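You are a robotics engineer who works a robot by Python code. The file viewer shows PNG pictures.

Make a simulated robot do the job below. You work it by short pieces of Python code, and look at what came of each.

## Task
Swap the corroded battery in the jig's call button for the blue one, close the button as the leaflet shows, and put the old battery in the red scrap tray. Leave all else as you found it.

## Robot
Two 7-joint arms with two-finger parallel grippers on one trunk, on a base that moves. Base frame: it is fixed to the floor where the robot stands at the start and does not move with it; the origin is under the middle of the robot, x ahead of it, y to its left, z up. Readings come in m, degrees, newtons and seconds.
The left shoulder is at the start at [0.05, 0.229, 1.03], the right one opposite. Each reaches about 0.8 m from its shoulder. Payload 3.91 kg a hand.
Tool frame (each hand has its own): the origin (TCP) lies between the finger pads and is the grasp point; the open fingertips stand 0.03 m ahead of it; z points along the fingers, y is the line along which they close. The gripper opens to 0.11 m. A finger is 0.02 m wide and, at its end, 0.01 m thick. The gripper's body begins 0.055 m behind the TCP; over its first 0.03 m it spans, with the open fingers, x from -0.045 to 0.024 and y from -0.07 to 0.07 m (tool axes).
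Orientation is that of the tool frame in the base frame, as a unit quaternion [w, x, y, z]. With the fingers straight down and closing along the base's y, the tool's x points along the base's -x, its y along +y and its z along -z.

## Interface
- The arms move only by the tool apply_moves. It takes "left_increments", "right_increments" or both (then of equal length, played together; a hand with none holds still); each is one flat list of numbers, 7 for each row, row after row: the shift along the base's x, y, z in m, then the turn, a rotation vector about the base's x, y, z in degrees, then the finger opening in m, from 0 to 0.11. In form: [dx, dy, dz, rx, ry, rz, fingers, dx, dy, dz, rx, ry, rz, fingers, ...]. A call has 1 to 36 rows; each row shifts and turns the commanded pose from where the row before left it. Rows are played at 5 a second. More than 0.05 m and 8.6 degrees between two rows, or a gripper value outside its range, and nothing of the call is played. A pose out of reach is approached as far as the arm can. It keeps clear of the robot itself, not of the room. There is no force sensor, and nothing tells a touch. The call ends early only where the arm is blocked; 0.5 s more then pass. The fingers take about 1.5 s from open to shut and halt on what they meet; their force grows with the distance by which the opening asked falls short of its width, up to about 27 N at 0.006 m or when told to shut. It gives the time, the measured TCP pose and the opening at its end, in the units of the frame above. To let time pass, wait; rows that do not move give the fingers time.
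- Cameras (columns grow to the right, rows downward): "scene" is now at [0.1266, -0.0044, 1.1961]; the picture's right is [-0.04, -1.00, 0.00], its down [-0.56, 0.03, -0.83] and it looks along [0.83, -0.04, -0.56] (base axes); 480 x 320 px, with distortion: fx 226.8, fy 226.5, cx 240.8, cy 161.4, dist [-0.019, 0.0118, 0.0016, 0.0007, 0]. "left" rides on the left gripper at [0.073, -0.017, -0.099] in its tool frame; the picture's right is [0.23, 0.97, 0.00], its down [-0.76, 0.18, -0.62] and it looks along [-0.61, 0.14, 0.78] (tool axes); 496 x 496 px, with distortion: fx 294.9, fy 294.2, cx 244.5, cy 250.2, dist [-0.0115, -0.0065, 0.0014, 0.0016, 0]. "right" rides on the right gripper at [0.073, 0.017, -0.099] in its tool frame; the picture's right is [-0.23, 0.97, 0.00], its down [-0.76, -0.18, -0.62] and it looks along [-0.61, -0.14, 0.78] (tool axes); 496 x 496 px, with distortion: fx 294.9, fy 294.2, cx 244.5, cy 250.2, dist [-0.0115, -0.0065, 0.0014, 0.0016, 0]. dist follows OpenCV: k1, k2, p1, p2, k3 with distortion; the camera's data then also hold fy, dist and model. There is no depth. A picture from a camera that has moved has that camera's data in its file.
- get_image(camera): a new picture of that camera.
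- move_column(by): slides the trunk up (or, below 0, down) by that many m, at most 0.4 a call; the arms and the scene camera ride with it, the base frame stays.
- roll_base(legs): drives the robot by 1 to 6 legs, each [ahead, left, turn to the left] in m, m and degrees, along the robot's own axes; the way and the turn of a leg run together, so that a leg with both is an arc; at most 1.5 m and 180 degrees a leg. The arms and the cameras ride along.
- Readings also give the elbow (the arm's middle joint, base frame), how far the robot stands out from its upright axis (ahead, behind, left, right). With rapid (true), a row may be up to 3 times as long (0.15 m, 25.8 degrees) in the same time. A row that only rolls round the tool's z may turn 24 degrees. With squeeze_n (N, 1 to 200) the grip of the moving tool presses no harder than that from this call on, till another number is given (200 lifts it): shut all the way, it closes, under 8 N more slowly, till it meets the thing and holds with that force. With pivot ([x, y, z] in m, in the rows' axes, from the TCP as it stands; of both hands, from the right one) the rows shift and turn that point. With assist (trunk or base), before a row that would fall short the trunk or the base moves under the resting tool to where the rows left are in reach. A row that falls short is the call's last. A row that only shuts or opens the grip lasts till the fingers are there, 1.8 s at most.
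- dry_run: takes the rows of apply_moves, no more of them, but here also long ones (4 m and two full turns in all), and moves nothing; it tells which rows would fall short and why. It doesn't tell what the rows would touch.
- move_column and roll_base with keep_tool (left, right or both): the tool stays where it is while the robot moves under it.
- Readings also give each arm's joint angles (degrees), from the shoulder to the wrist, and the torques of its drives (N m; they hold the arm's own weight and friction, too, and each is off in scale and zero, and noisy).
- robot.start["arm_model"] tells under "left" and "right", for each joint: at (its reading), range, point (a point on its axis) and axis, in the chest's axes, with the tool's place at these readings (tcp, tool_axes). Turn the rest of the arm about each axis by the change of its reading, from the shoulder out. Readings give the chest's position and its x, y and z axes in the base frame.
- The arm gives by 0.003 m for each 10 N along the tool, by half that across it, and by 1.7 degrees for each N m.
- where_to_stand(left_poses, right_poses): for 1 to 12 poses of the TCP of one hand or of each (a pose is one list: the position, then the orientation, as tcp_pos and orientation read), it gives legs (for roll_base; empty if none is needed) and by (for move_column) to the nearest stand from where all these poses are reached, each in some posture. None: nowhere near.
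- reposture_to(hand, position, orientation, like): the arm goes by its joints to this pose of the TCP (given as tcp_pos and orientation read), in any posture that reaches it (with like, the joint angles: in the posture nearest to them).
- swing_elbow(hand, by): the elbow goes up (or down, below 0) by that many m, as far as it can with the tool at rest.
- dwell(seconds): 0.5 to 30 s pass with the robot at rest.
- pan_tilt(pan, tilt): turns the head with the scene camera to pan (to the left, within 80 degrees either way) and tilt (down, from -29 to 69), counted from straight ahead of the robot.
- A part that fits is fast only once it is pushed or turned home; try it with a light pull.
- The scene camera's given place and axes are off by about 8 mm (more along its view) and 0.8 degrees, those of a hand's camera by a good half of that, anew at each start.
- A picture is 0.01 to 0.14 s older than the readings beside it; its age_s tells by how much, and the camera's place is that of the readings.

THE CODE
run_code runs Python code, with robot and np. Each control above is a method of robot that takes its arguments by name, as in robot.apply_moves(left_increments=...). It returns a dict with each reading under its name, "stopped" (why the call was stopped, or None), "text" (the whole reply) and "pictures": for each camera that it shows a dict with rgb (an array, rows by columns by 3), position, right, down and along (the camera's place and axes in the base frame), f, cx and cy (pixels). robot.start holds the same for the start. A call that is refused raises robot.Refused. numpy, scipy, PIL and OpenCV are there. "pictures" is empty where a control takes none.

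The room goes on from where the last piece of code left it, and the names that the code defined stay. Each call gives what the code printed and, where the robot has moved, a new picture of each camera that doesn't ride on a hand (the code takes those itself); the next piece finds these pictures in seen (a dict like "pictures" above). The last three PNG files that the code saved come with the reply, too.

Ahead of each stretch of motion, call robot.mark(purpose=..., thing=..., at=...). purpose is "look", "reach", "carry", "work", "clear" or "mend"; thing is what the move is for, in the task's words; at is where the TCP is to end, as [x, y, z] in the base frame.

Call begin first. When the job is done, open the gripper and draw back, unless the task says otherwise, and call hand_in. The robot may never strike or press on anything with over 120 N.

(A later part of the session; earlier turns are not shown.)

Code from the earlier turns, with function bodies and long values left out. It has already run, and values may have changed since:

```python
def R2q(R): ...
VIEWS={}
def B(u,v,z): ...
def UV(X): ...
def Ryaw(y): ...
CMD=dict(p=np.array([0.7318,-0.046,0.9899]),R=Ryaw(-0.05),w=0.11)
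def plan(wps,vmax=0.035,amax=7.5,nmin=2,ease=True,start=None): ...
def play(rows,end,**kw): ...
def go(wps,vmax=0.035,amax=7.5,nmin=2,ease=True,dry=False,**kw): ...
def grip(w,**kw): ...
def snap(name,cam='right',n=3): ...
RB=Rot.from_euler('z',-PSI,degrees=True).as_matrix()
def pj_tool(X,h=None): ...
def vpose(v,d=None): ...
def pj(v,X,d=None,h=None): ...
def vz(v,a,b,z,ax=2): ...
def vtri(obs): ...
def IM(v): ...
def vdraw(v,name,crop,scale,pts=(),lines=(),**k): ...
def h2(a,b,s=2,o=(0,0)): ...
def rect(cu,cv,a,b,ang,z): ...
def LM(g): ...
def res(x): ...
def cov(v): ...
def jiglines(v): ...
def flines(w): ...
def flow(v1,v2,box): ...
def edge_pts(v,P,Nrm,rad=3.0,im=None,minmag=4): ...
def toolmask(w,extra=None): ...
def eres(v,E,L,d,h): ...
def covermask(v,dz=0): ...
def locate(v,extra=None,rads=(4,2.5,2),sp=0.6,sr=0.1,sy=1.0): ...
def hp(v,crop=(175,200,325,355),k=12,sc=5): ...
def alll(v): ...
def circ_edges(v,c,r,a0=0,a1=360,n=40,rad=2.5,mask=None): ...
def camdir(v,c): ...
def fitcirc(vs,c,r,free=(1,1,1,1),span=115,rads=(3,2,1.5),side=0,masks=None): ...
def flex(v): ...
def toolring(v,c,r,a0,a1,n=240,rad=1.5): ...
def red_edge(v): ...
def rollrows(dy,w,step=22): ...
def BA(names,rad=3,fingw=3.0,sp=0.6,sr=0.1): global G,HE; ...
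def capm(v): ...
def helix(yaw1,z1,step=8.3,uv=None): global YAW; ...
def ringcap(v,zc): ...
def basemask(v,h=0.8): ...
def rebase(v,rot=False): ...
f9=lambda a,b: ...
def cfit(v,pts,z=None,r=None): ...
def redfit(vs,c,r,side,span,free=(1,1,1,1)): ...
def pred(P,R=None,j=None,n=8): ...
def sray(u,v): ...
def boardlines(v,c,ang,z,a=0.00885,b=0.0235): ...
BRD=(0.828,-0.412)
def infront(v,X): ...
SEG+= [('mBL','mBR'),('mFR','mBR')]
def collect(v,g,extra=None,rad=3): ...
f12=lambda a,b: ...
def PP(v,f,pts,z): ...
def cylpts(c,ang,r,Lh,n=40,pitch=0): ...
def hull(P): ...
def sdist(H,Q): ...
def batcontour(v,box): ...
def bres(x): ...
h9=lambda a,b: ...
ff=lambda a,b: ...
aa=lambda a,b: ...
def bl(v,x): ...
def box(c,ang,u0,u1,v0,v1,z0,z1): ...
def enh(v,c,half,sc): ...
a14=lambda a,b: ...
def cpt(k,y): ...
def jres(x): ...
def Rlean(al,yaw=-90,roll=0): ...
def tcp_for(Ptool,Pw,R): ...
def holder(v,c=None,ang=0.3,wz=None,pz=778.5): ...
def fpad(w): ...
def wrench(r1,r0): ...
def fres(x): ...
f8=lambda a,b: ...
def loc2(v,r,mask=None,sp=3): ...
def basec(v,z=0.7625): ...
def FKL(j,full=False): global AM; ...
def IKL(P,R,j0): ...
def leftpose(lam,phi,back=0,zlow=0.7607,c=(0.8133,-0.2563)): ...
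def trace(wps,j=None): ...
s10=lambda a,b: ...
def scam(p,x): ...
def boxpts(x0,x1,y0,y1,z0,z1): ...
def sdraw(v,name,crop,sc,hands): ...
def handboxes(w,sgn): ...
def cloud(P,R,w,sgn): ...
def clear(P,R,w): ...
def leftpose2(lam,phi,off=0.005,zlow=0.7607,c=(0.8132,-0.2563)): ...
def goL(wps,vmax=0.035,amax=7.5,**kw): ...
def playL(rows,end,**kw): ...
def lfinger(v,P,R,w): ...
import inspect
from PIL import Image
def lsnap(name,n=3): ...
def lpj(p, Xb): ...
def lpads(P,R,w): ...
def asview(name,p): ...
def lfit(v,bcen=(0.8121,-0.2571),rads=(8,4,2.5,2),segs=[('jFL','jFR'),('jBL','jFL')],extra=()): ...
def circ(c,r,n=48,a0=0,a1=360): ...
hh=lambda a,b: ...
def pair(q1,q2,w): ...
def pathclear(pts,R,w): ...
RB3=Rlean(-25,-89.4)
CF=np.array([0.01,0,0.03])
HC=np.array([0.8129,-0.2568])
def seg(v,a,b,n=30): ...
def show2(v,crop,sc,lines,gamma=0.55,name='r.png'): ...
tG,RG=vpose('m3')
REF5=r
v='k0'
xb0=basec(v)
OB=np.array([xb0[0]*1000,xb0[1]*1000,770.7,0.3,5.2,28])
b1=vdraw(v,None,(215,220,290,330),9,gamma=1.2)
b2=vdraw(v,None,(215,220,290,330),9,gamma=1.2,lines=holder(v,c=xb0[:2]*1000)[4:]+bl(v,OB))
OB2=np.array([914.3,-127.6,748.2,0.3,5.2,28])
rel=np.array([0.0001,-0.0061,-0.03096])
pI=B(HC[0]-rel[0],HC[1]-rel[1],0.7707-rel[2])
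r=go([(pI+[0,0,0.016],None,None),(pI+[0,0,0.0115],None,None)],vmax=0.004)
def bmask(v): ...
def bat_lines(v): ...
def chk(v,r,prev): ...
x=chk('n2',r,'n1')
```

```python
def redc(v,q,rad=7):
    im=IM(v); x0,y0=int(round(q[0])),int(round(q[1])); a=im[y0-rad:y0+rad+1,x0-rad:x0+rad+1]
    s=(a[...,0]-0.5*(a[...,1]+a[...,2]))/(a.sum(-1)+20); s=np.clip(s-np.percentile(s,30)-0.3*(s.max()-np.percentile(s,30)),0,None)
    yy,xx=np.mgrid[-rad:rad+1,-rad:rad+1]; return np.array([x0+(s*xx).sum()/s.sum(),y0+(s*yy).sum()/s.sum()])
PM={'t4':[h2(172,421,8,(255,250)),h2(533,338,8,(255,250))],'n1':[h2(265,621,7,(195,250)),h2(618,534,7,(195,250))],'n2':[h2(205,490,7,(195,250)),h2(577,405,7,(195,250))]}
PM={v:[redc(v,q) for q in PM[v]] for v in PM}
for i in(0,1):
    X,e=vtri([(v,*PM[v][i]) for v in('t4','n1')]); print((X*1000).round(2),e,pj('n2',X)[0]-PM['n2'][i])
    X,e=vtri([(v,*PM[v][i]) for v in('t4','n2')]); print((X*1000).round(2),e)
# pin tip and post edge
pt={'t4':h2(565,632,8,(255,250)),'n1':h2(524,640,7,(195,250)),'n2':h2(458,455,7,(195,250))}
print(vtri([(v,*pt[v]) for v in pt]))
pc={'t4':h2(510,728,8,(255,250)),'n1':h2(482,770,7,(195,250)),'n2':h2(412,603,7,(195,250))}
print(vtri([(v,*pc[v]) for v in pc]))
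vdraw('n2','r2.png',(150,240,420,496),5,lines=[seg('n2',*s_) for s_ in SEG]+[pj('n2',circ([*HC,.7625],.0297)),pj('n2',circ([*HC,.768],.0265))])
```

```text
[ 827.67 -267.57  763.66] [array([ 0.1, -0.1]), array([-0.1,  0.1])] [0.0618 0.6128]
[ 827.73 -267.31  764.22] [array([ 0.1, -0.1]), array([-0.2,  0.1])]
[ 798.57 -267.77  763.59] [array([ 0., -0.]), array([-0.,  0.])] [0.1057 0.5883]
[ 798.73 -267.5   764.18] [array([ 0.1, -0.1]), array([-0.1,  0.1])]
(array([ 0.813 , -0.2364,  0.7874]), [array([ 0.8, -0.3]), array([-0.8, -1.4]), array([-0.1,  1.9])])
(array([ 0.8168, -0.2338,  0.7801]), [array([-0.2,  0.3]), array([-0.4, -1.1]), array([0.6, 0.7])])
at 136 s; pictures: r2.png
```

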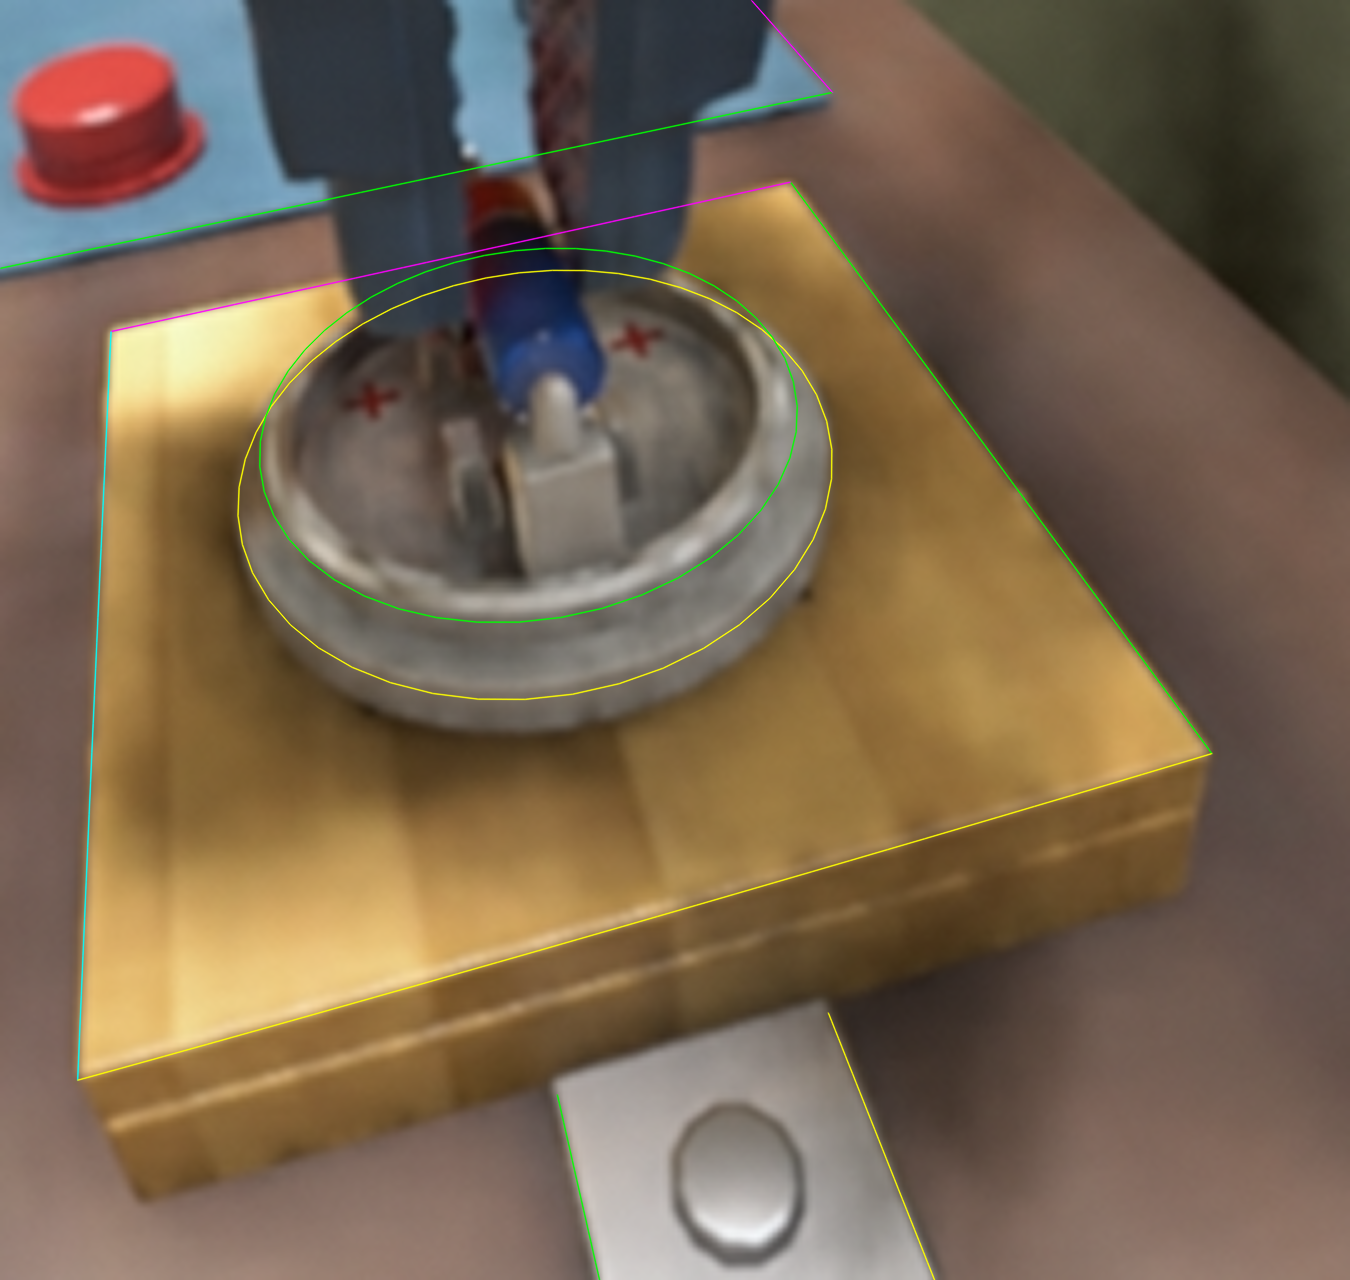

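```python
VIEWS['h5']['d']=np.array([0,-1.5,-0.5,0,0,0.2]); locate('h5',basemask('h5',0.785),rads=(5,3,2),sp=3,sr=0.12)
for z in(0.7625,0.7635):
    for v in('h5','t4','n1','n2'): print(v,z,end=''); basec(v,z)
x,e=fitcirc(['h5','t4','n1','n2'],[0.8129,-0.2568,0.7633],0.0297,(1,1,1,1),span=110,rads=(3,2,1.5),masks={v:toolmask(VIEWS[v]['w']) for v in ['h5','t4','n1','n2']}); print(x*1000,e)
show2('h5',(215,270,290,345),10,holder('h5',c=x[:2]*1000,pz=779.8)[4:]+[pj('h5',circ(x[:3],x[3]))],gamma=2)
```

```text
h5 d [-0.48 -0.14  0.2  -0.01  0.    0.25] 73 0.15
h5 0.7625   base [ 812.91 -256.74  762.5    29.73] 0.03
t4 0.7625   base [ 812.88 -256.77  762.5    29.66] 0.07
n1 0.7625   base [ 812.94 -257.14  762.5    29.78] 0.13
n2 0.7625   base [ 812.93 -257.95  762.5    29.92] 0.18
h5 0.7635   base [ 812.99 -256.64  763.5    29.57] 0.03
t4 0.7635   base [ 813.17 -256.35  763.5    29.48] 0.07
n1 0.7635   base [ 813.08 -256.18  763.5    29.53] 0.13
n2 0.7635   base [ 813.06 -256.86  763.5    29.63] 0.18
[ 813.0499 -256.5516  763.3686   29.5567] 0.18284460277879658
at 136 s; pictures: r.png
```

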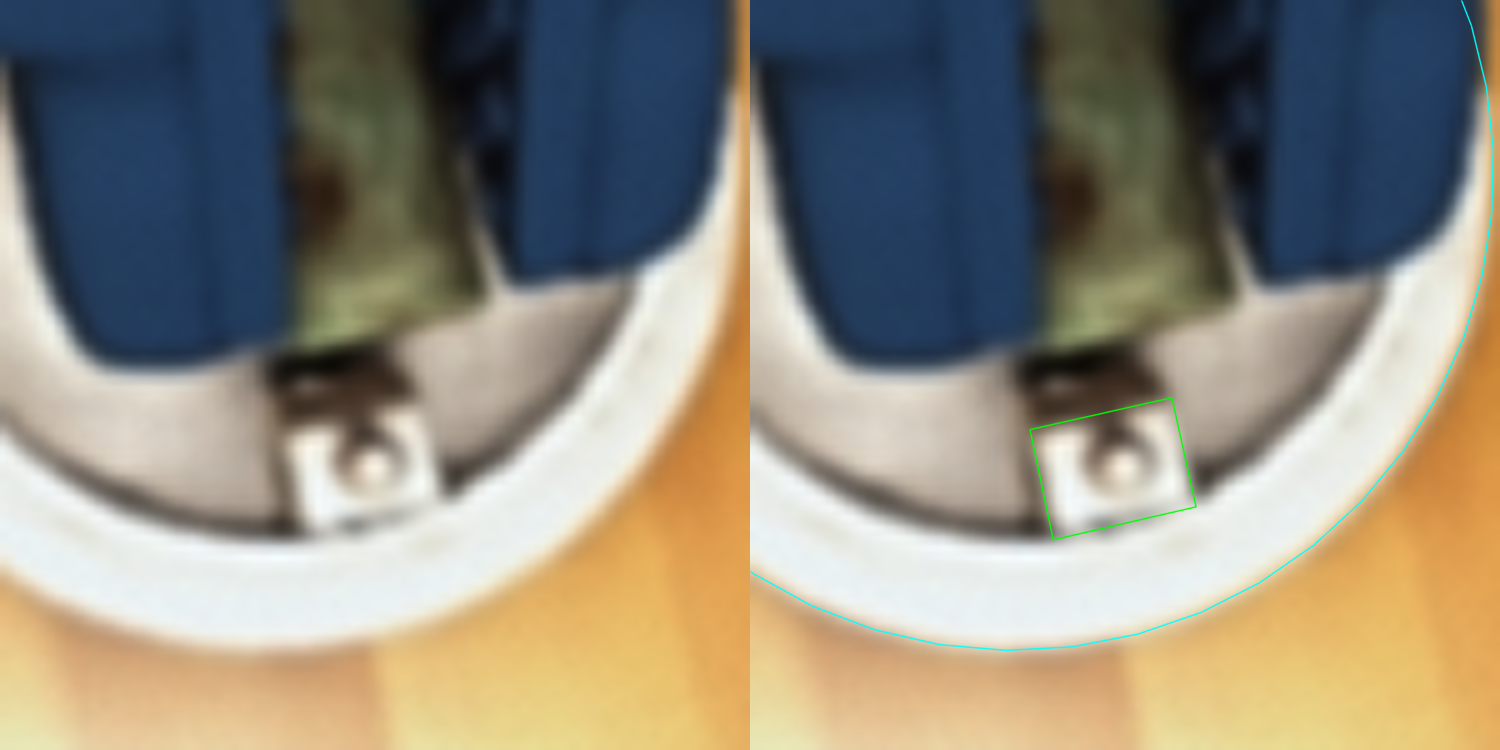

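```python
HC=np.array([0.8130,-0.2566])
pI=B(HC[0]-rel[0],HC[1]-rel[1],0.7707-rel[2])
rebase('n2'); REF6=r
robot.mark(purpose='work',thing='blue battery (press it home between the contacts)',at=[float(x) for x in pI])
r=go([(pI+RB.T@np.array([-0.0002,0,0.005]),None,None)],vmax=0.003)
print(wrench(r,REF6))
x=chk('n3',r,'n2')
show2('n3',(195,250,305,390),7,holder('n3',c=HC*1000,wz=771.8,pz=780)+bat_lines('n3'),gamma=0.8)
```

```text
t 137.3 stop None cmd [ 0.8127 -0.2505  0.8067] err mm [1.3 1.1 2. ] deg [-0.1  -0.1  -0.06] w 0.009
   j [-44.4, 138.8, 38.6, 108.0, -79.3, 84.5, -40.6] tq [9.9, 2.33, 3.07, -3.59, -0.64, 0.09, -0.01] elbow [ 0.605 -0.356  1.094]
(array([-2.4,  3.2,  4. ]), array([-0.13, -0.1 , -0.  ]))
n3 d [ 0.38  0.9   1.66 -0.11 -0.08  0.05] 88 0.13
   base [ 812.94 -257.92  762.5    29.95] 0.17
battery centre [ 813.21 -255.73  777.37] rel base [0.27 1.89 6.67]
at 137 s; pictures: scene, r.png
```

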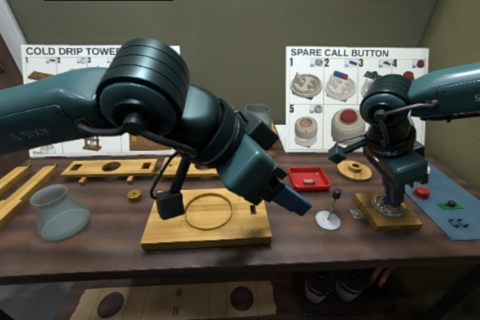

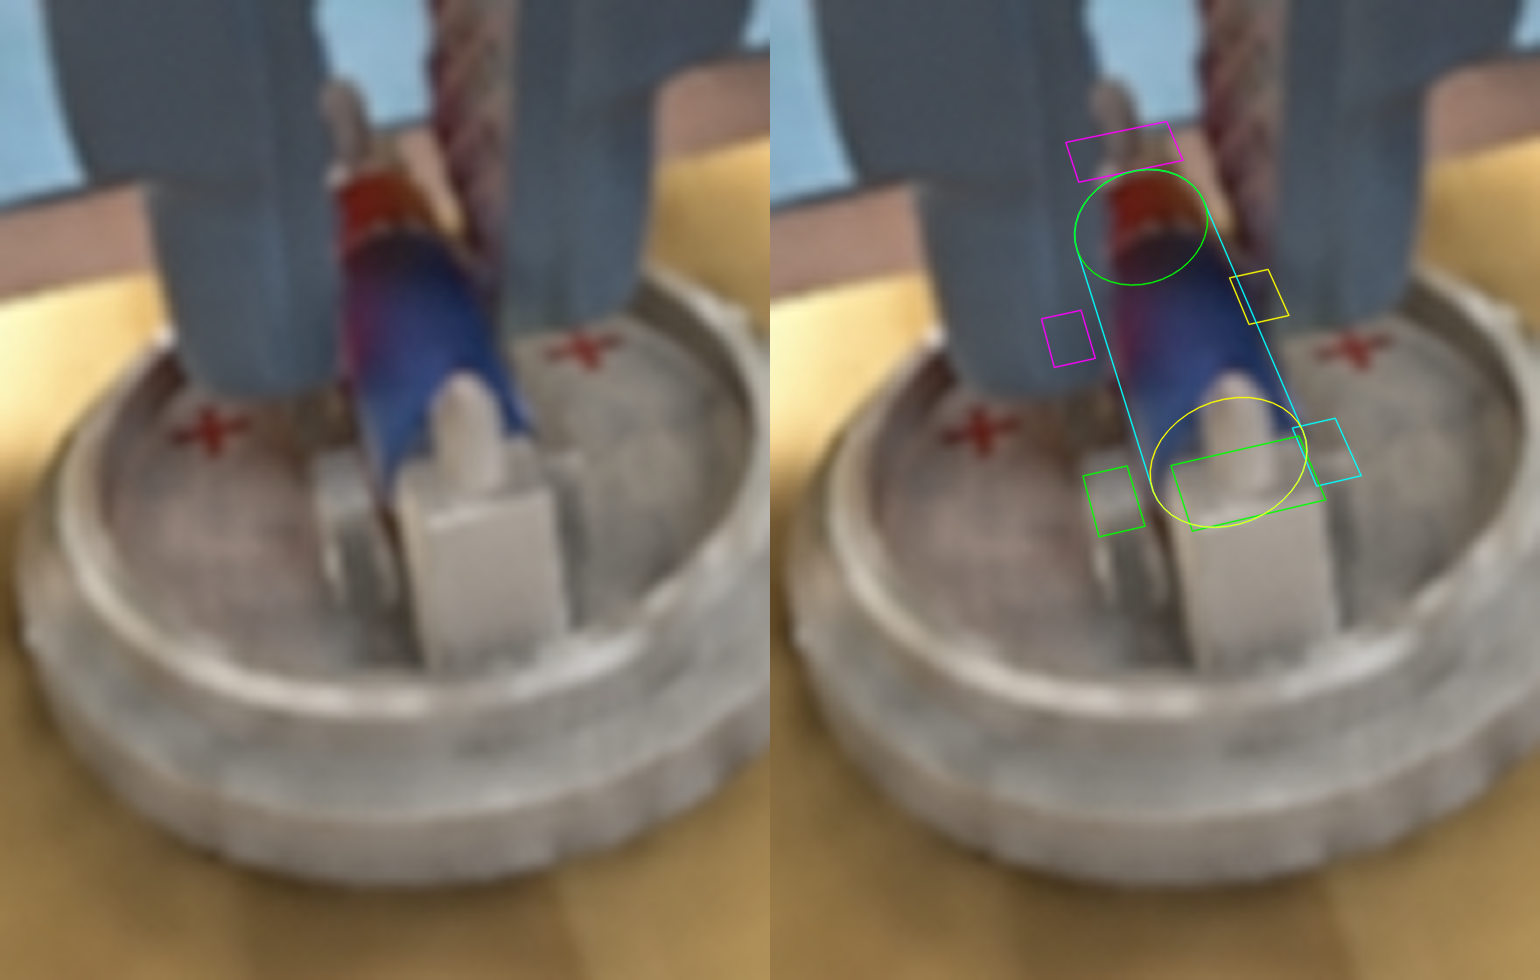

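```python
pI2=pI+RB.T@np.array([-0.0006,0.0009,0])
r=go([(pI2+[0,0,0.003],None,None),(pI2+[0,0,-0.002],None,None)],vmax=0.0025)
print(wrench(r,REF6))
x=chk('n4',r,'n3')
show2('n4',(195,240,305,380),7,holder('n4',c=HC*1000,wz=771.8,pz=780)+bat_lines('n4'),gamma=0.8)
```

```text
t 138.6 stop None cmd [ 0.8123 -0.2496  0.7997] err mm [3.2 1.2 5.1] deg [-0.38 -0.37 -0.24] w 0.0091
   j [-45.1, 138.5, 39.0, 108.3, -80.2, 84.5, -39.8] tq [8.23, 2.72, 2.89, -1.93, 0.04, -0.42, 0.03] elbow [ 0.608 -0.357  1.091]
(array([-0.8, -0.2,  8.3]), array([-0.03,  0.02, -0.02]))
n4 d [ 1.09  0.22  3.63 -0.24 -0.2  -0.07] 91 0.13
   base [ 813.12 -257.33  762.5    29.82] 0.21
battery centre [ 813.57 -255.59  772.35] rel base [0.45 1.44 1.65]
at 139 s; pictures: scene, r.png
```

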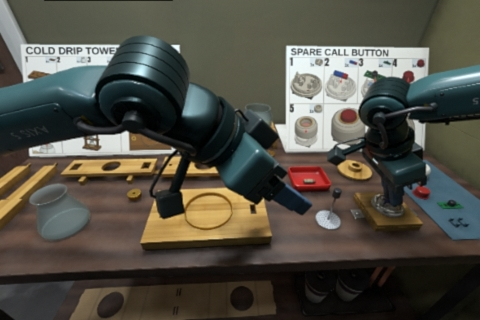

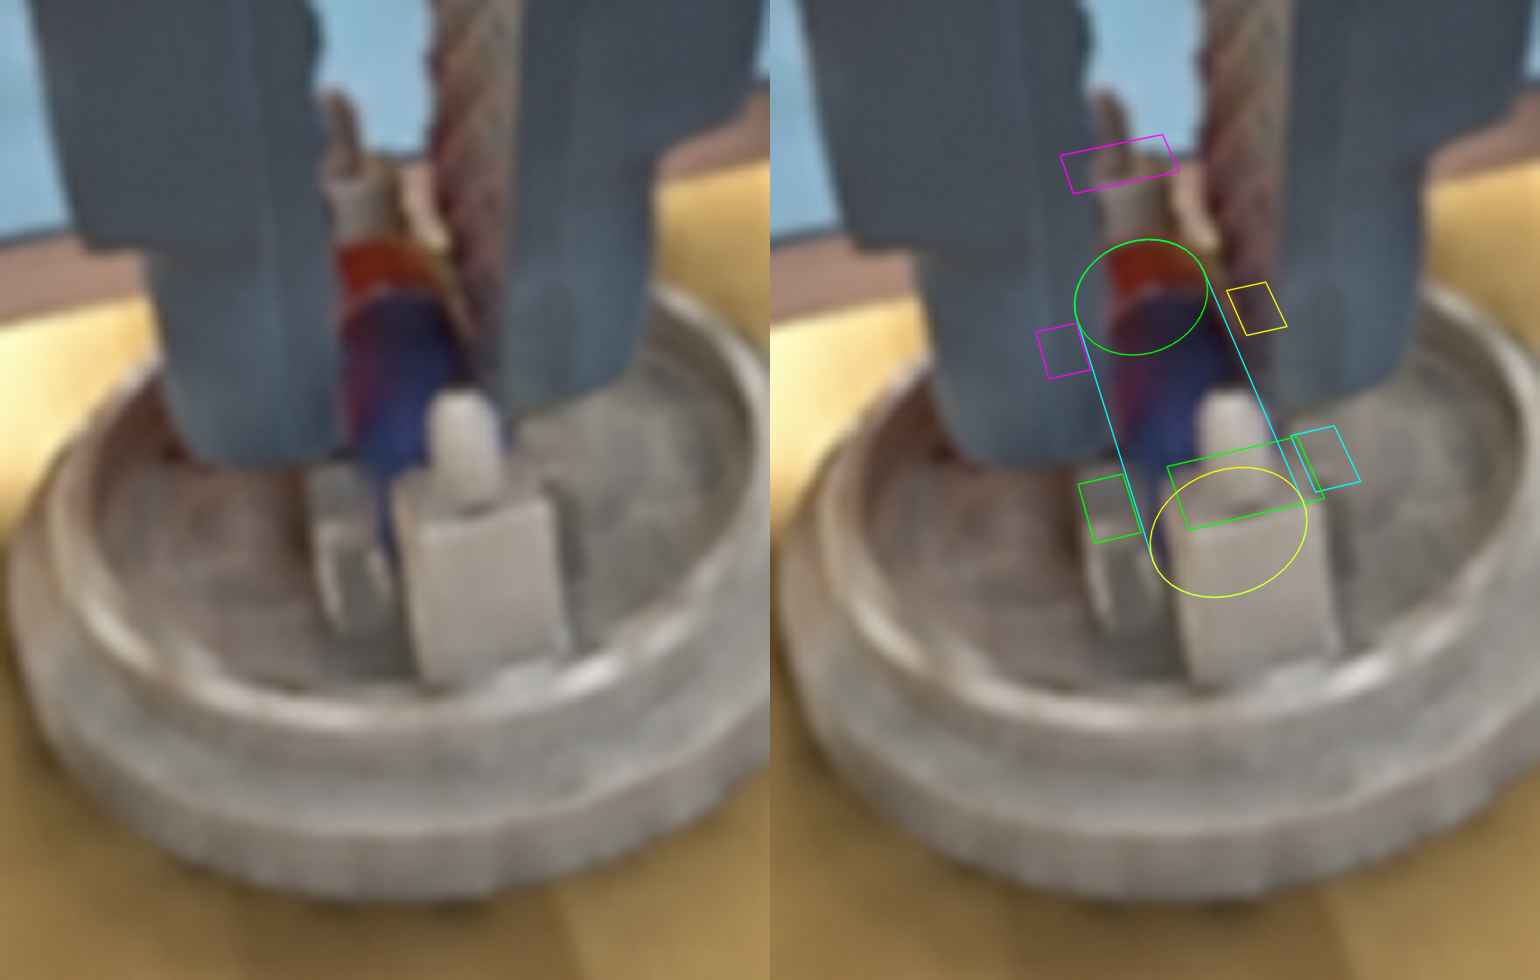

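```python
t4_,R4_=vpose('n4'); print('corner',(t4_+R4_@CF)*1000)
up=CMD['p']+[0,0,0.0034]
r=go([(up,None,None)],vmax=0.004)
r=grip(0.015)
pP=tcp_for(CF,(0.8128,-0.2563+0.0052,0.7835),RB3)
r=go([(pP,None,0.015)],vmax=0.006)
REF7=r
print(wrench(r,REF6))
x=chk('n5',r,'n4')
t_,R__=vpose('n5'); print('corner',(t_+R__@CF)*1000)
NB=np.array([813.2,-256.2,772.0,0.5,5.0,27.5])
show2('n5',(195,240,305,380),7,holder('n5',c=HC*1000,wz=771.8,pz=780)+bl('n5',NB),gamma=0.8)
```

```text
corner [ 813.5297 -253.1291  771.8911]
t 139.2 stop None cmd [ 0.8123 -0.2496  0.8031] err mm [3.3 1.  1.8] deg [-0.21 -0.23 -0.27] w 0.009
   j [-45.0, 138.5, 39.0, 108.3, -80.0, 84.5, -39.9] tq [11.38, 3.46, 4.6, -2.63, 0.06, 0.11, 0.07] elbow [ 0.607 -0.355  1.091]
t 139.8 stop None cmd [ 0.8123 -0.2496  0.8031] err mm [ 2.  -0.6 -0.1] deg [-0.21 -0.23 -0.27] w 0.0148
   j [-45.1, 138.6, 39.0, 108.3, -80.1, 84.4, -39.8] tq [11.86, 3.17, 4.68, -2.77, -0.28, 0.3, 0.03] elbow [ 0.605 -0.358  1.087]
t 141.1 stop None cmd [ 0.8128 -0.2475  0.8149] err mm [ 1.1 -0.  -0.4] deg [-0.21 -0.23 -0.27] w 0.0148
   j [-43.8, 138.7, 39.4, 108.0, -79.0, 85.6, -40.6] tq [12.1, 2.91, 4.7, -3.11, -0.23, 0.3, 0.01] elbow [ 0.603 -0.353  1.095]
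(array([ 0.4,  0.2, -1.7]), array([-0.17, -0.03, -0.01]))
n5 d [ 0.49 -0.64 -0.88 -0.17 -0.16 -0.01] 88 0.12
   base [ 813.04 -257.26  762.5    29.85] 0.23
battery centre [ 813.42 -254.29  783.09] rel base [ 0.37  2.67 12.39]
corner [ 813.3767 -251.8334  782.6314]
at 141 s; pictures: scene, r.png
```

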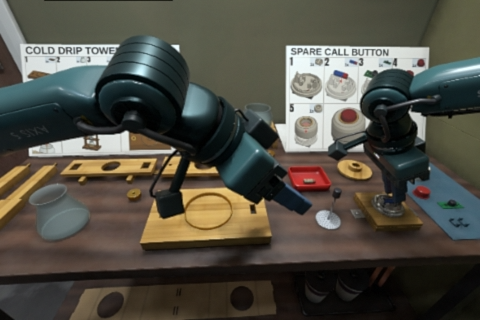

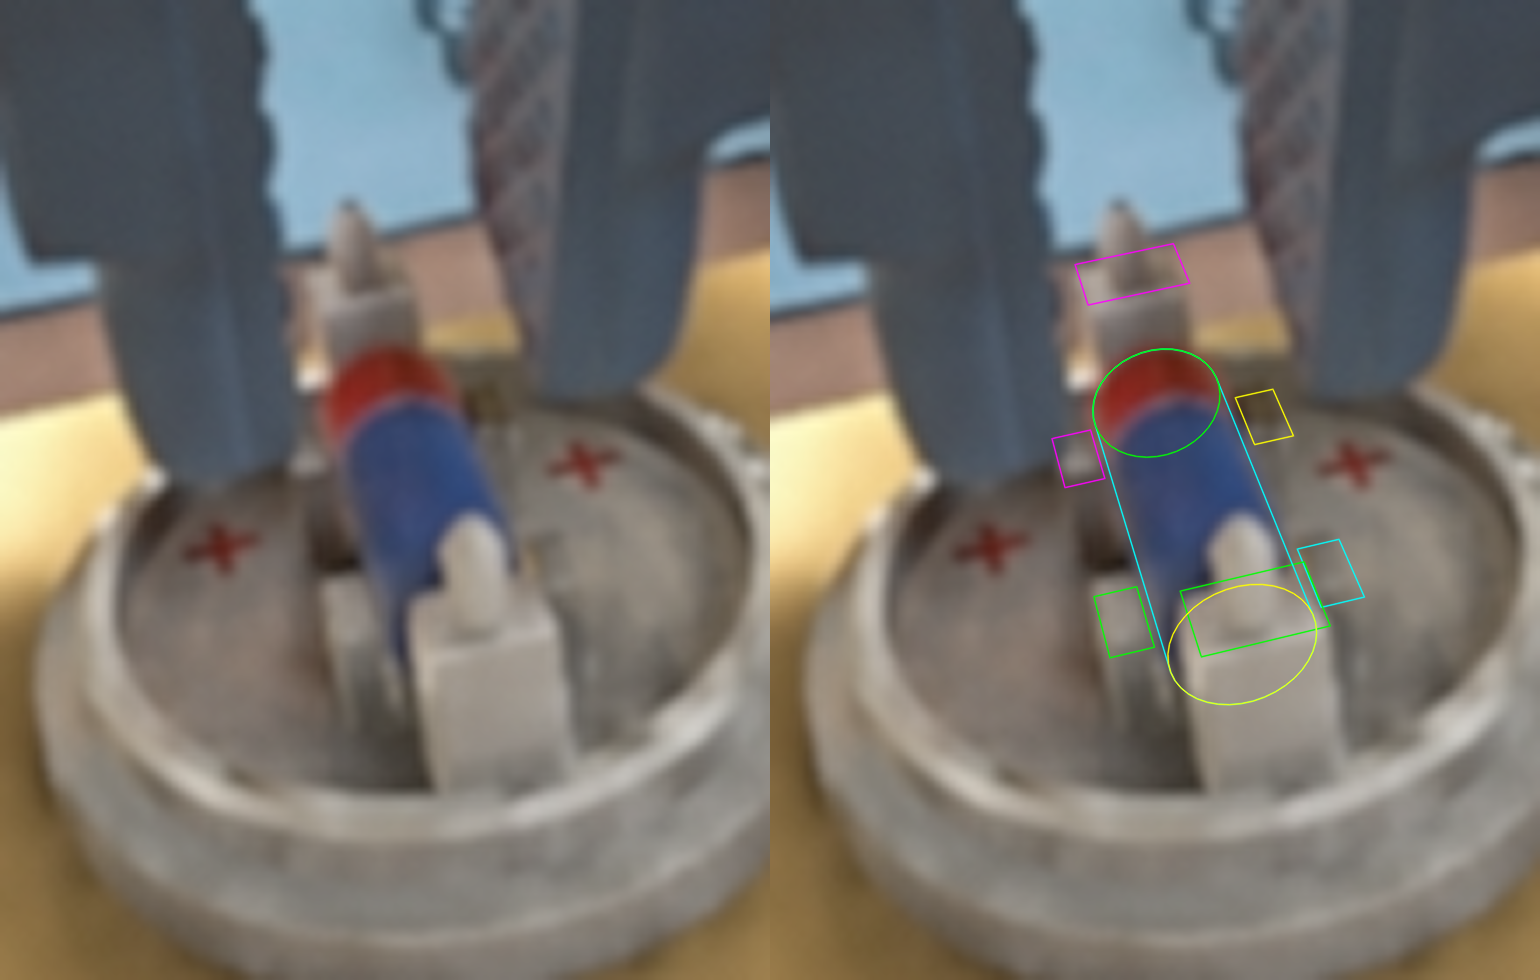

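```python
p0=CMD['p'].copy()
rows,end=plan([(p0+RB.T@np.array([0,0.0003,-0.0068]),None,0.002)],0.003,start=dict(CMD,w=0.002))
r=play([[0,0,0,0,0,0,0.002]]+rows,end)
print(wrench(r,REF7))
x=chk('n6',r,'n5')
t_,R__=vpose('n6'); print('corner',(t_+R__@CF)*1000)
show2('n6',(195,240,305,380),7,holder('n6',c=HC*1000,wz=771.8,pz=780)+bl('n6',NB),gamma=0.8)
```

```text
t 142.8 stop None cmd [ 0.8128 -0.2472  0.8081] err mm [ 1.8 -0.9  3. ] deg [-0.2  -0.37 -0.16] w 0.0007
   j [-44.2, 138.8, 39.2, 108.1, -79.3, 85.1, -40.3] tq [10.57, 2.09, 3.27, -2.71, -0.3, 0.05, -0.01] elbow [ 0.608 -0.354  1.092]
(array([-0.7,  1.8,  5. ]), array([-0.04,  0.06, -0.05]))
n6 d [ 0.77 -0.74  2.03 -0.22 -0.18 -0.03] 92 0.14
   base [ 813.12 -257.34  762.5    29.89] 0.25
battery centre [ 813.7  -254.11  779.2 ] rel base [0.59 2.93 8.5 ]
corner [ 813.6664 -251.6553  778.7438]
at 143 s; pictures: scene, r.png
```

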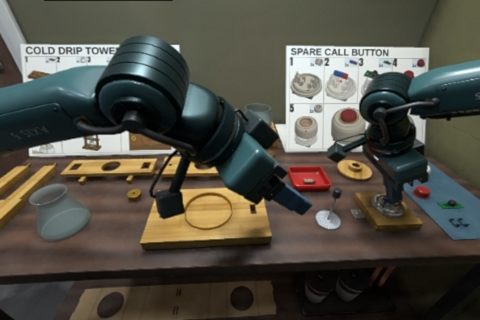

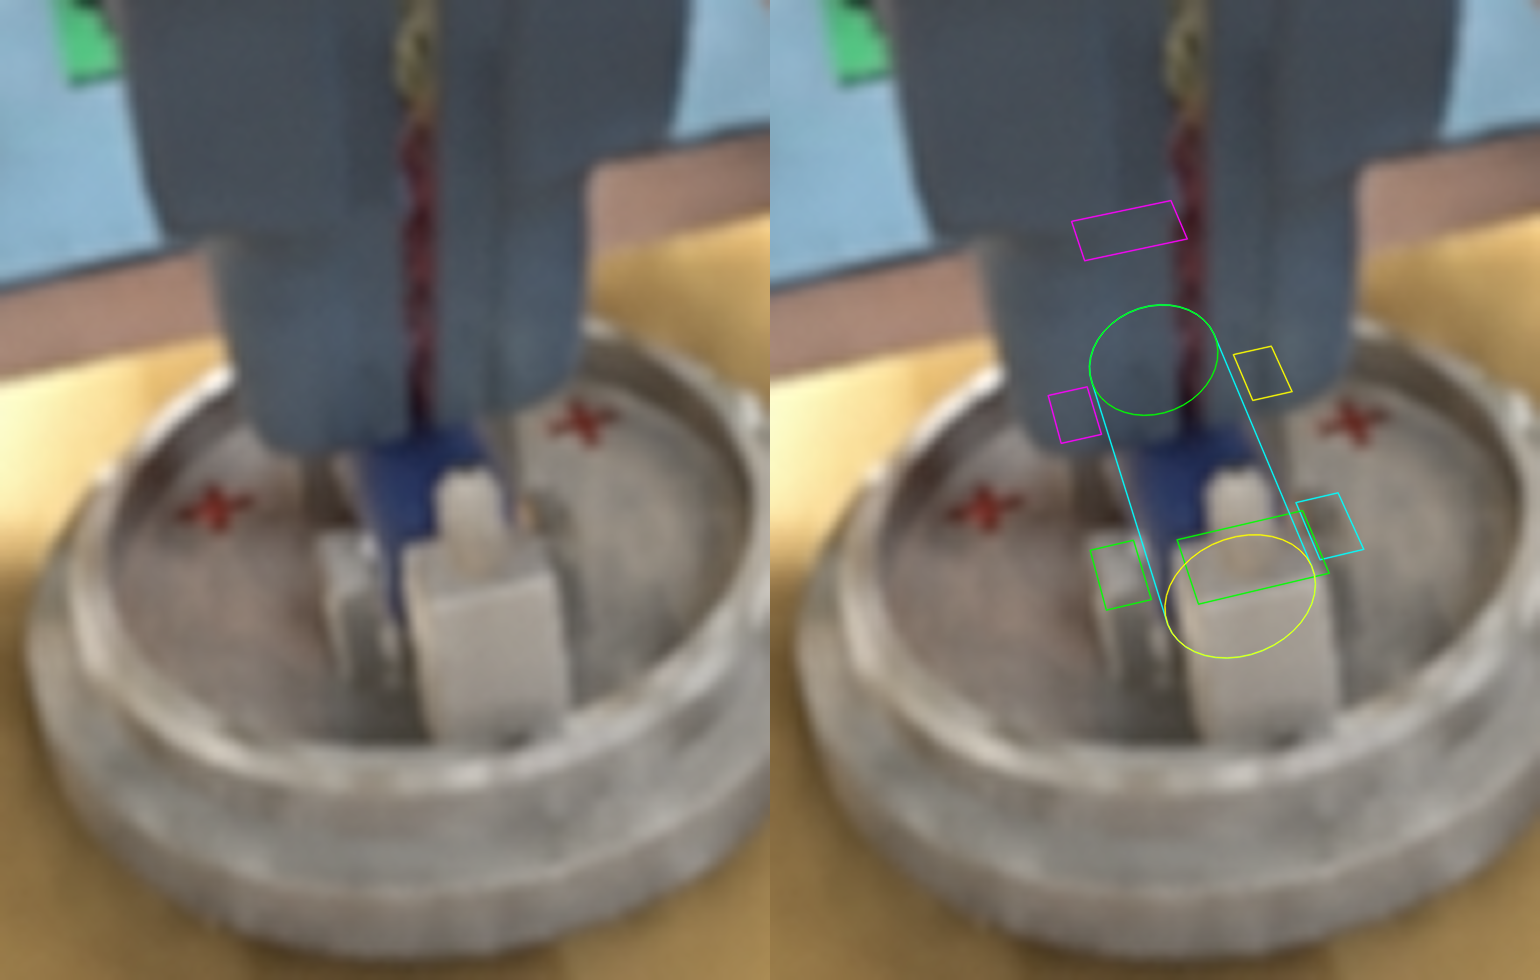

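```python
r=go([(CMD['p']+[0,0,-0.0025],None,None)],vmax=0.002)
print(wrench(r,REF7))
x=chk('n7',r,'n6')
t_,R__=vpose('n7'); print('corner',(t_+R__@CF)*1000)
show2('n7',(195,240,305,380),7,holder('n7',c=HC*1000,wz=771.8,pz=780)+bl('n7',NB),gamma=0.8)
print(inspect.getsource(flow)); print(flow('n6','n7',(200,310,300,375)))
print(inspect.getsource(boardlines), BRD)
```

```text
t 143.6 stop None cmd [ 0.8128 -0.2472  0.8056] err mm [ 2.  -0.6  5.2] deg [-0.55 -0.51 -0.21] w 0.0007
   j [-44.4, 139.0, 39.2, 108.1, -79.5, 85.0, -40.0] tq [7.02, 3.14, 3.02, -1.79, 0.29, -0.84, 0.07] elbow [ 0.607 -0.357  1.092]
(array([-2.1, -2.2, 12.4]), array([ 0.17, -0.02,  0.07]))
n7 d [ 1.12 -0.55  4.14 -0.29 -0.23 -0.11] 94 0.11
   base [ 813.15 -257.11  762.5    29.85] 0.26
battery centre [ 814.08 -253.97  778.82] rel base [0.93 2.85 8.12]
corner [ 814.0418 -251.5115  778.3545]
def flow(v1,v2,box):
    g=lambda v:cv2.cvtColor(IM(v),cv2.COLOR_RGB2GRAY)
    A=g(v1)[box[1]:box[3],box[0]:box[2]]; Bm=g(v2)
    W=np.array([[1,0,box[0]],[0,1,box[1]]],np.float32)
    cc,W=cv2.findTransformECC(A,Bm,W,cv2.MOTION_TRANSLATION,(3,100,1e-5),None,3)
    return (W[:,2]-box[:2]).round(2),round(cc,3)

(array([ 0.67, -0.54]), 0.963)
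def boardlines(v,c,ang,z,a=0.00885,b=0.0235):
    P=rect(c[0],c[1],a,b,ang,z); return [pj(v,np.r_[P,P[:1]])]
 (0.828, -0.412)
at 144 s; pictures: scene, r.png
```

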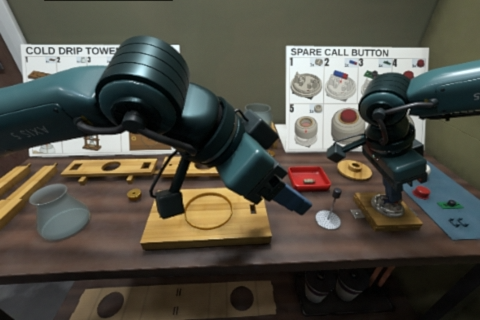

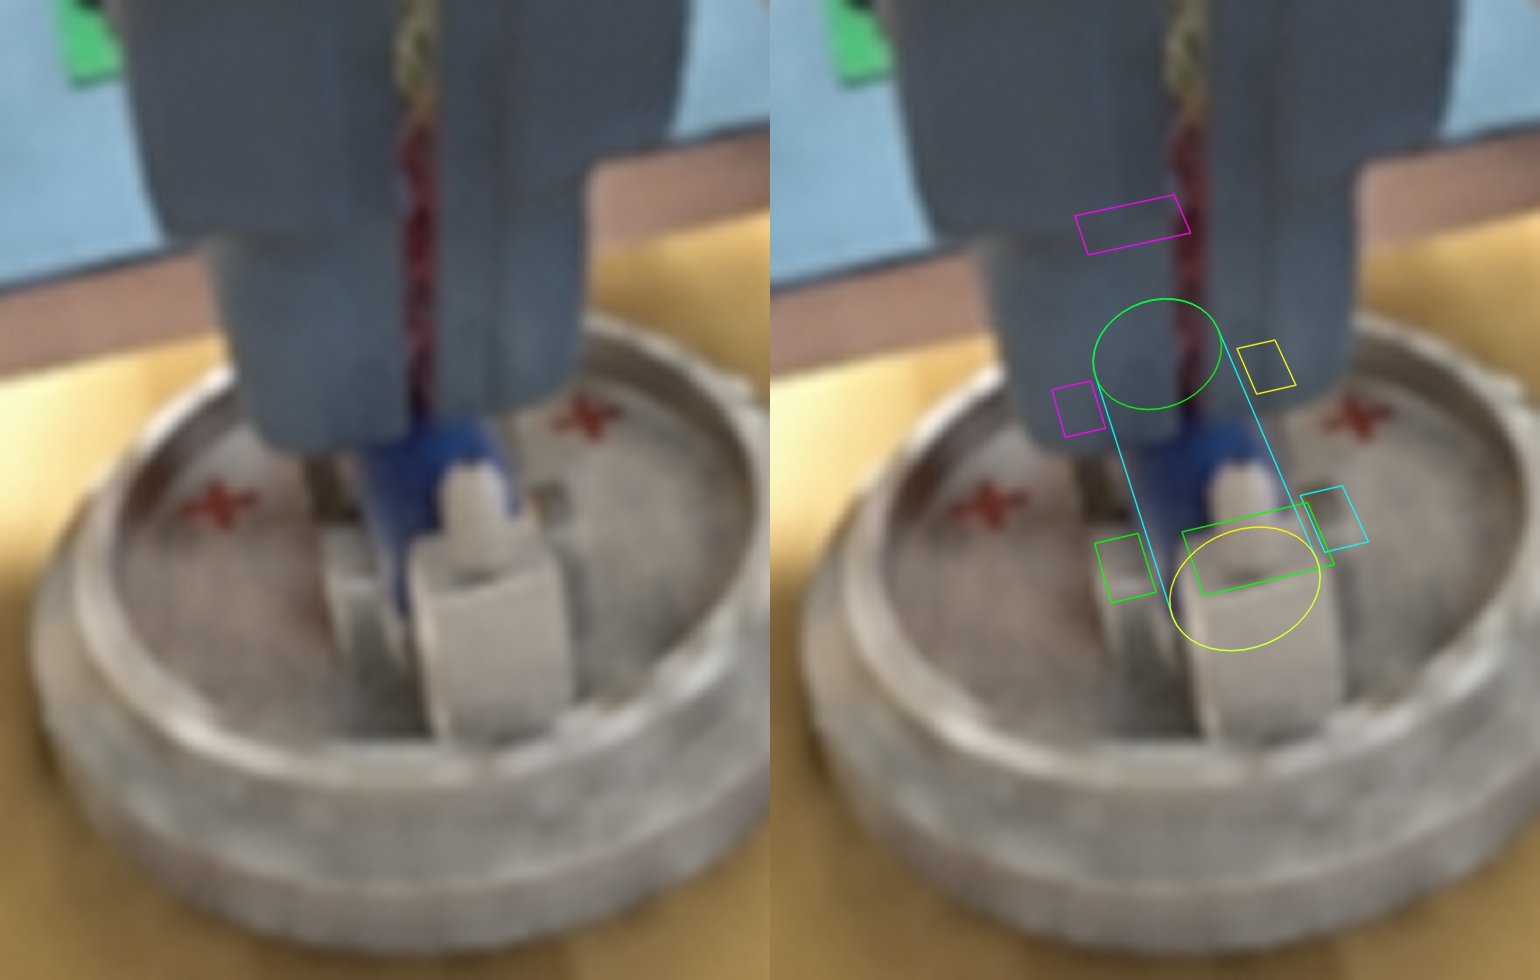

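```python
robot.mark(purpose='clear',thing='blue battery',at=[float(x) for x in CMD['p']+[0,0,0.02]])
r=go([(CMD['p']+[0,0,0.011],None,0.002),(CMD['p']+[0,0,0.02],None,0.016)],vmax=0.01)
x=chk('n8',r,'n5')
show2('n8',(195,250,305,390),7,holder('n8',c=HC*1000,wz=771.8,pz=780)+bl('n8',NB),gamma=0.8)
cs=[vz('m1',*h2(a,b,3,(0,100)),0.7426) for a,b in[(414,751),(522,730),(525,573)]]
print(np.array(cs)*1000,(cs[0]+cs[2])*500,np.degrees(np.arctan2((cs[2]-cs[1])[0],-(cs[2]-cs[1])[1])))
print([k for k in VIEWS if k[0] in 'gfe'])
for v in['g2','g3']: t_,R__=vpose(v); print(v,t_*1000,VIEWS[v]['w'])
Image.fromarray(np.hstack([vdraw(v,None,(175,220,325,390),6) for v in['g2','g3']])).save('r2.png')
```

```text
t 145.0 stop None cmd [ 0.8128 -0.2472  0.8256] err mm [ 2.2 -2.1  0.9] deg [-0.14 -0.31 -0.25] w 0.0158
   j [-42.5, 138.8, 39.6, 107.5, -77.8, 86.5, -41.7] tq [11.85, 3.52, 4.75, -3.45, -0.22, 0.32, 0.05] elbow [ 0.602 -0.356  1.1  ]
n8 d [ 0.73 -0.97 -1.19 -0.09 -0.13  0.04] 89 0.12
   base [ 813.14 -257.1   762.5    29.85] 0.28
battery centre [ 813.65 -254.28  793.47] rel base [ 0.5   2.53 22.77]
[[ 835.8959 -388.3054  742.6   ]
 [ 818.1595 -387.5446  742.6   ]
 [ 819.023  -434.6654  742.6   ]] [ 827.4595 -411.4854  742.6   ] 1.0498770325745572
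['e0', 'e1', 'e1b', 'e2', 'e3', 'f0', 'f1', 'f2', 'g0', 'g1', 'g2', 'g3']
g2 [ 812.3513 -257.0288  813.6798] 0.0119
g3 [ 812.1492 -256.4611  824.9184] 0.0118
at 145 s; pictures: scene, r.png, r2.png
```

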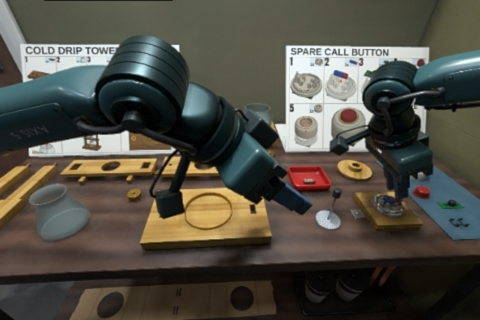

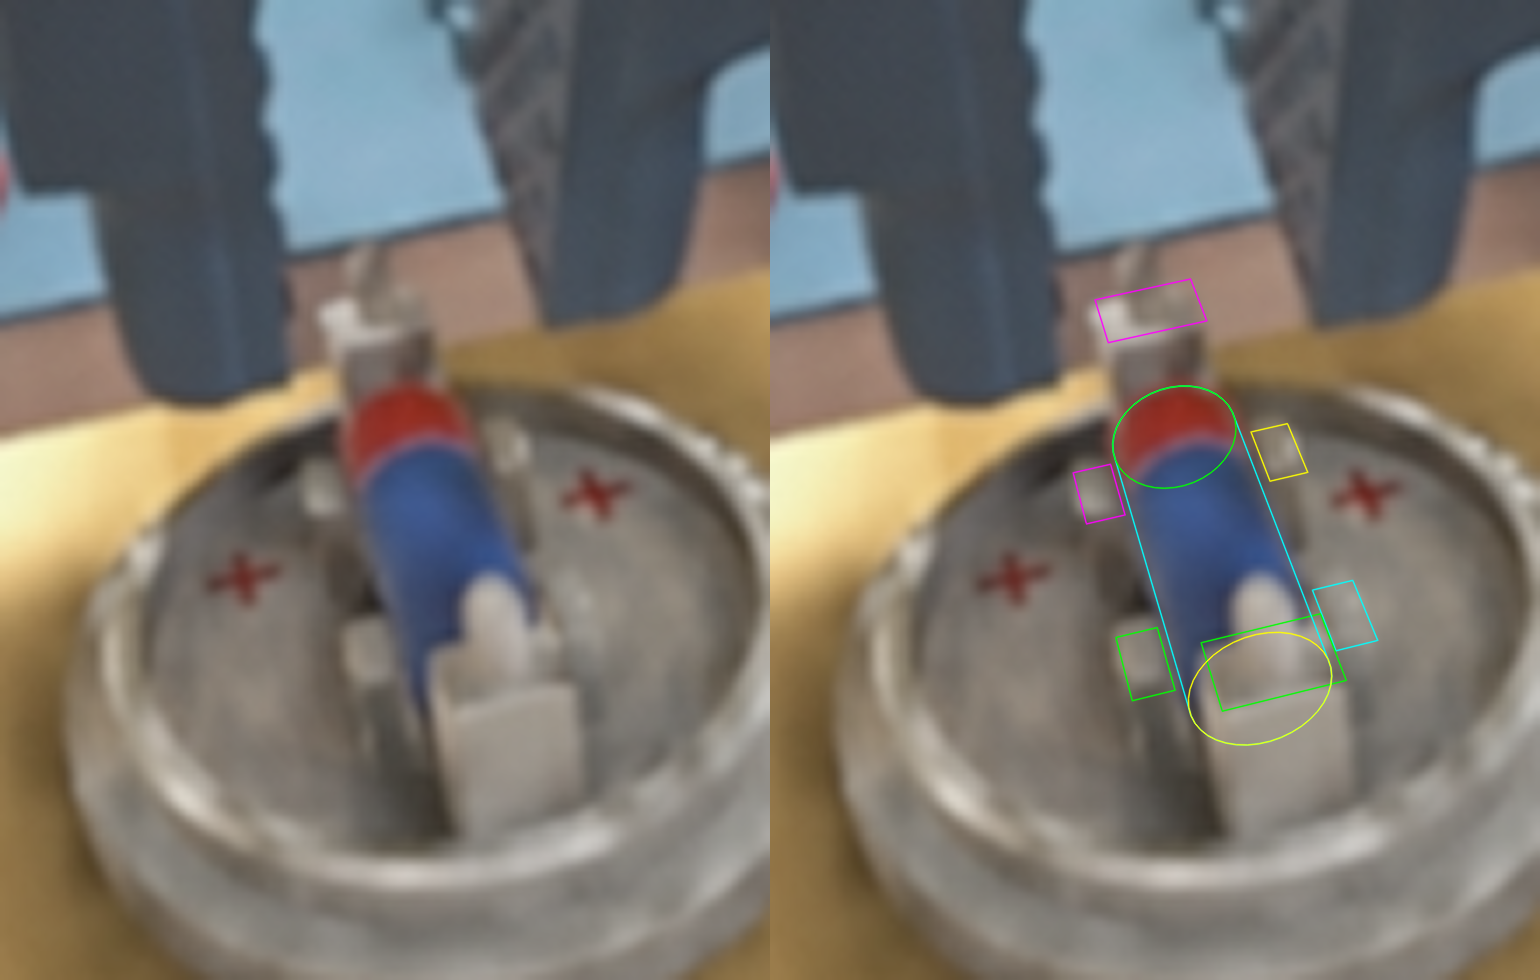

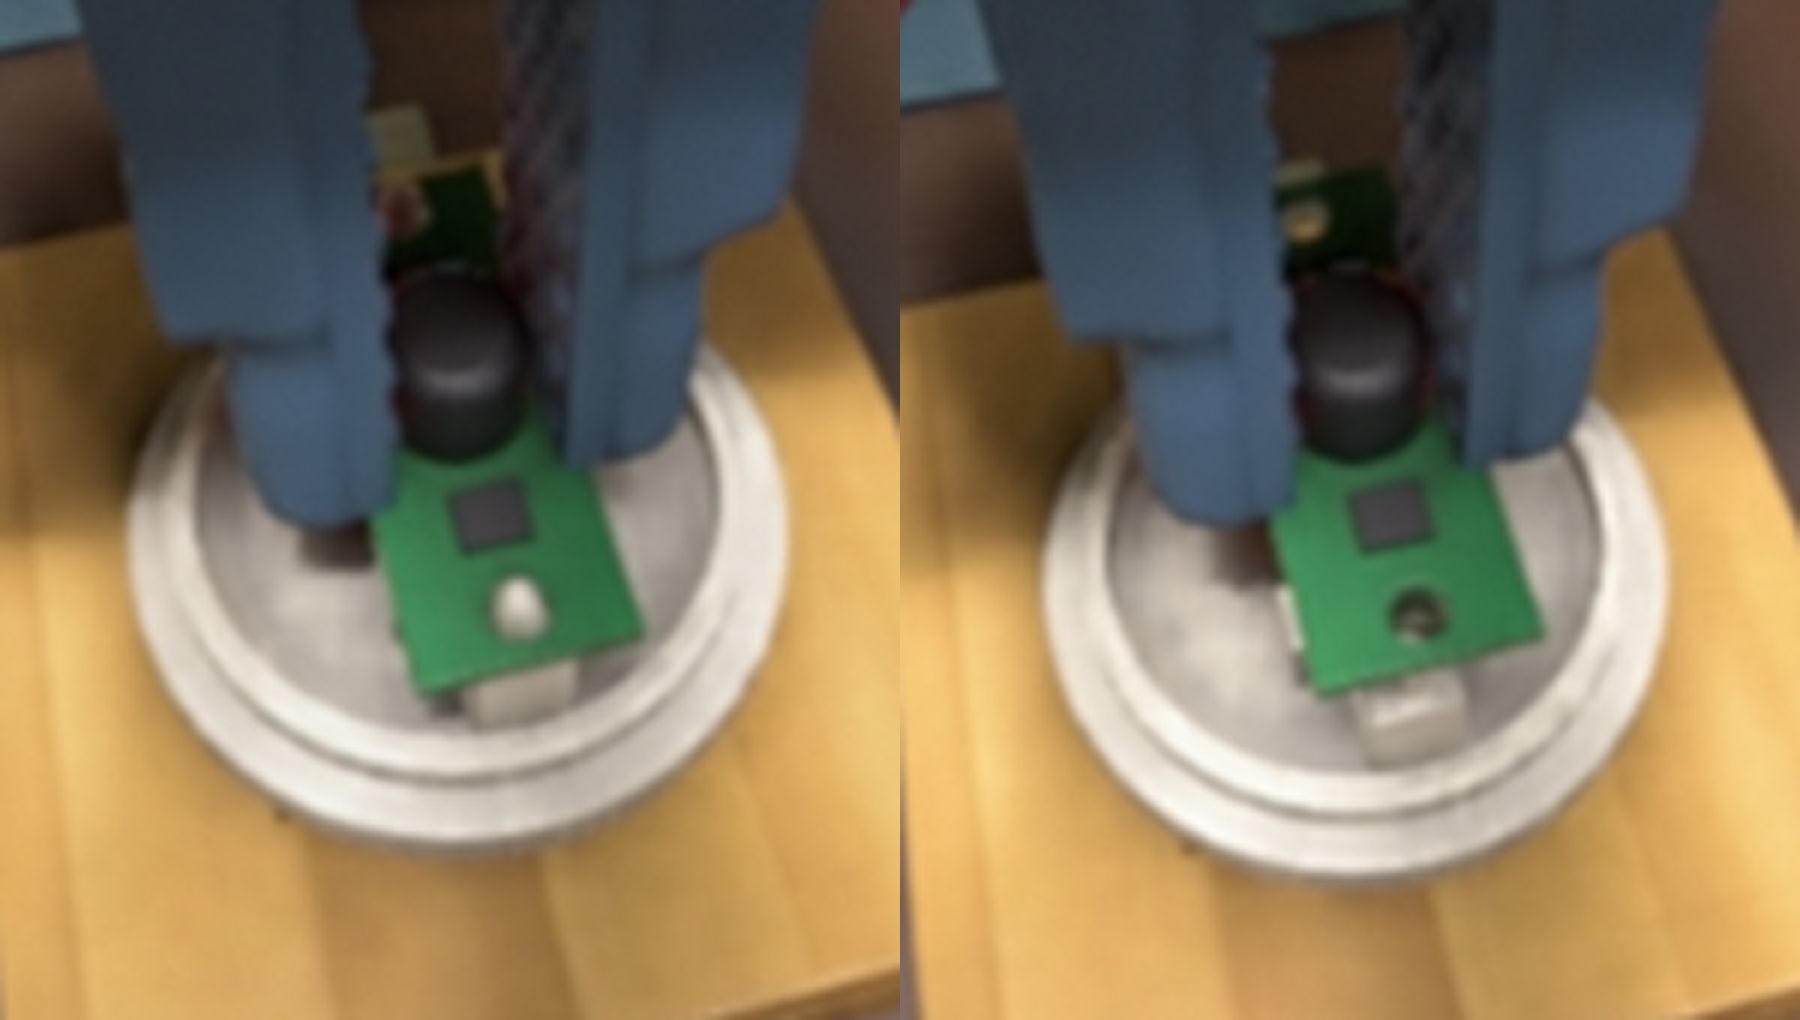

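```python
R90=Ryaw(-90)
print(pred((0.8275,-0.4115,0.7755),R90))
robot.mark(purpose='reach',thing='green board',at=[float(x) for x in B(0.8275,-0.4115,0.7755)])
r=go([(B(0.818,-0.31,0.832),Rlean(-14),0.024),(B(0.8275,-0.405,0.81),R90,0.024),(B(0.8275,-0.4115,0.79),R90,0.024)],vmax=0.028)
REF8=r
snap('p1'); USEFAR=True; loc2('p1',r,mask=[]); USEFAR=False
show2('p1',(175,220,325,390),6,boardlines('p1',(0.8275,-0.4115),1.05,0.7426)+fpad(0.024),gamma=0.7)
vdraw('p1','r2.png',(0,100,496,496),3,lines=[seg('p1',*s_) for s_ in SEG if len(seg('p1',*s_))>1])
```

```text
(array([-47., 112.,  38.,  86., -74.,  81., -80.]), np.float64(0.0), array([ 0.531, -0.442,  1.009]))
t 147.0 stop None cmd [ 0.8275 -0.4115  0.79  ] err mm [0.8 0.1 0.3] deg [-0.16  0.01 -0.06] w 0.0239
   j [-43.9, 113.9, 35.9, 84.9, -72.1, 81.4, -81.1] tq [10.97, 6.8, 5.5, -1.84, -0.06, -0.06, 0.04] elbow [ 0.529 -0.439  1.019]
p1 d [ 0.17  0.17 -0.22 -0.02  0.01  0.31] 41 0.06
at 147 s; pictures: scene, r.png, r2.png
```

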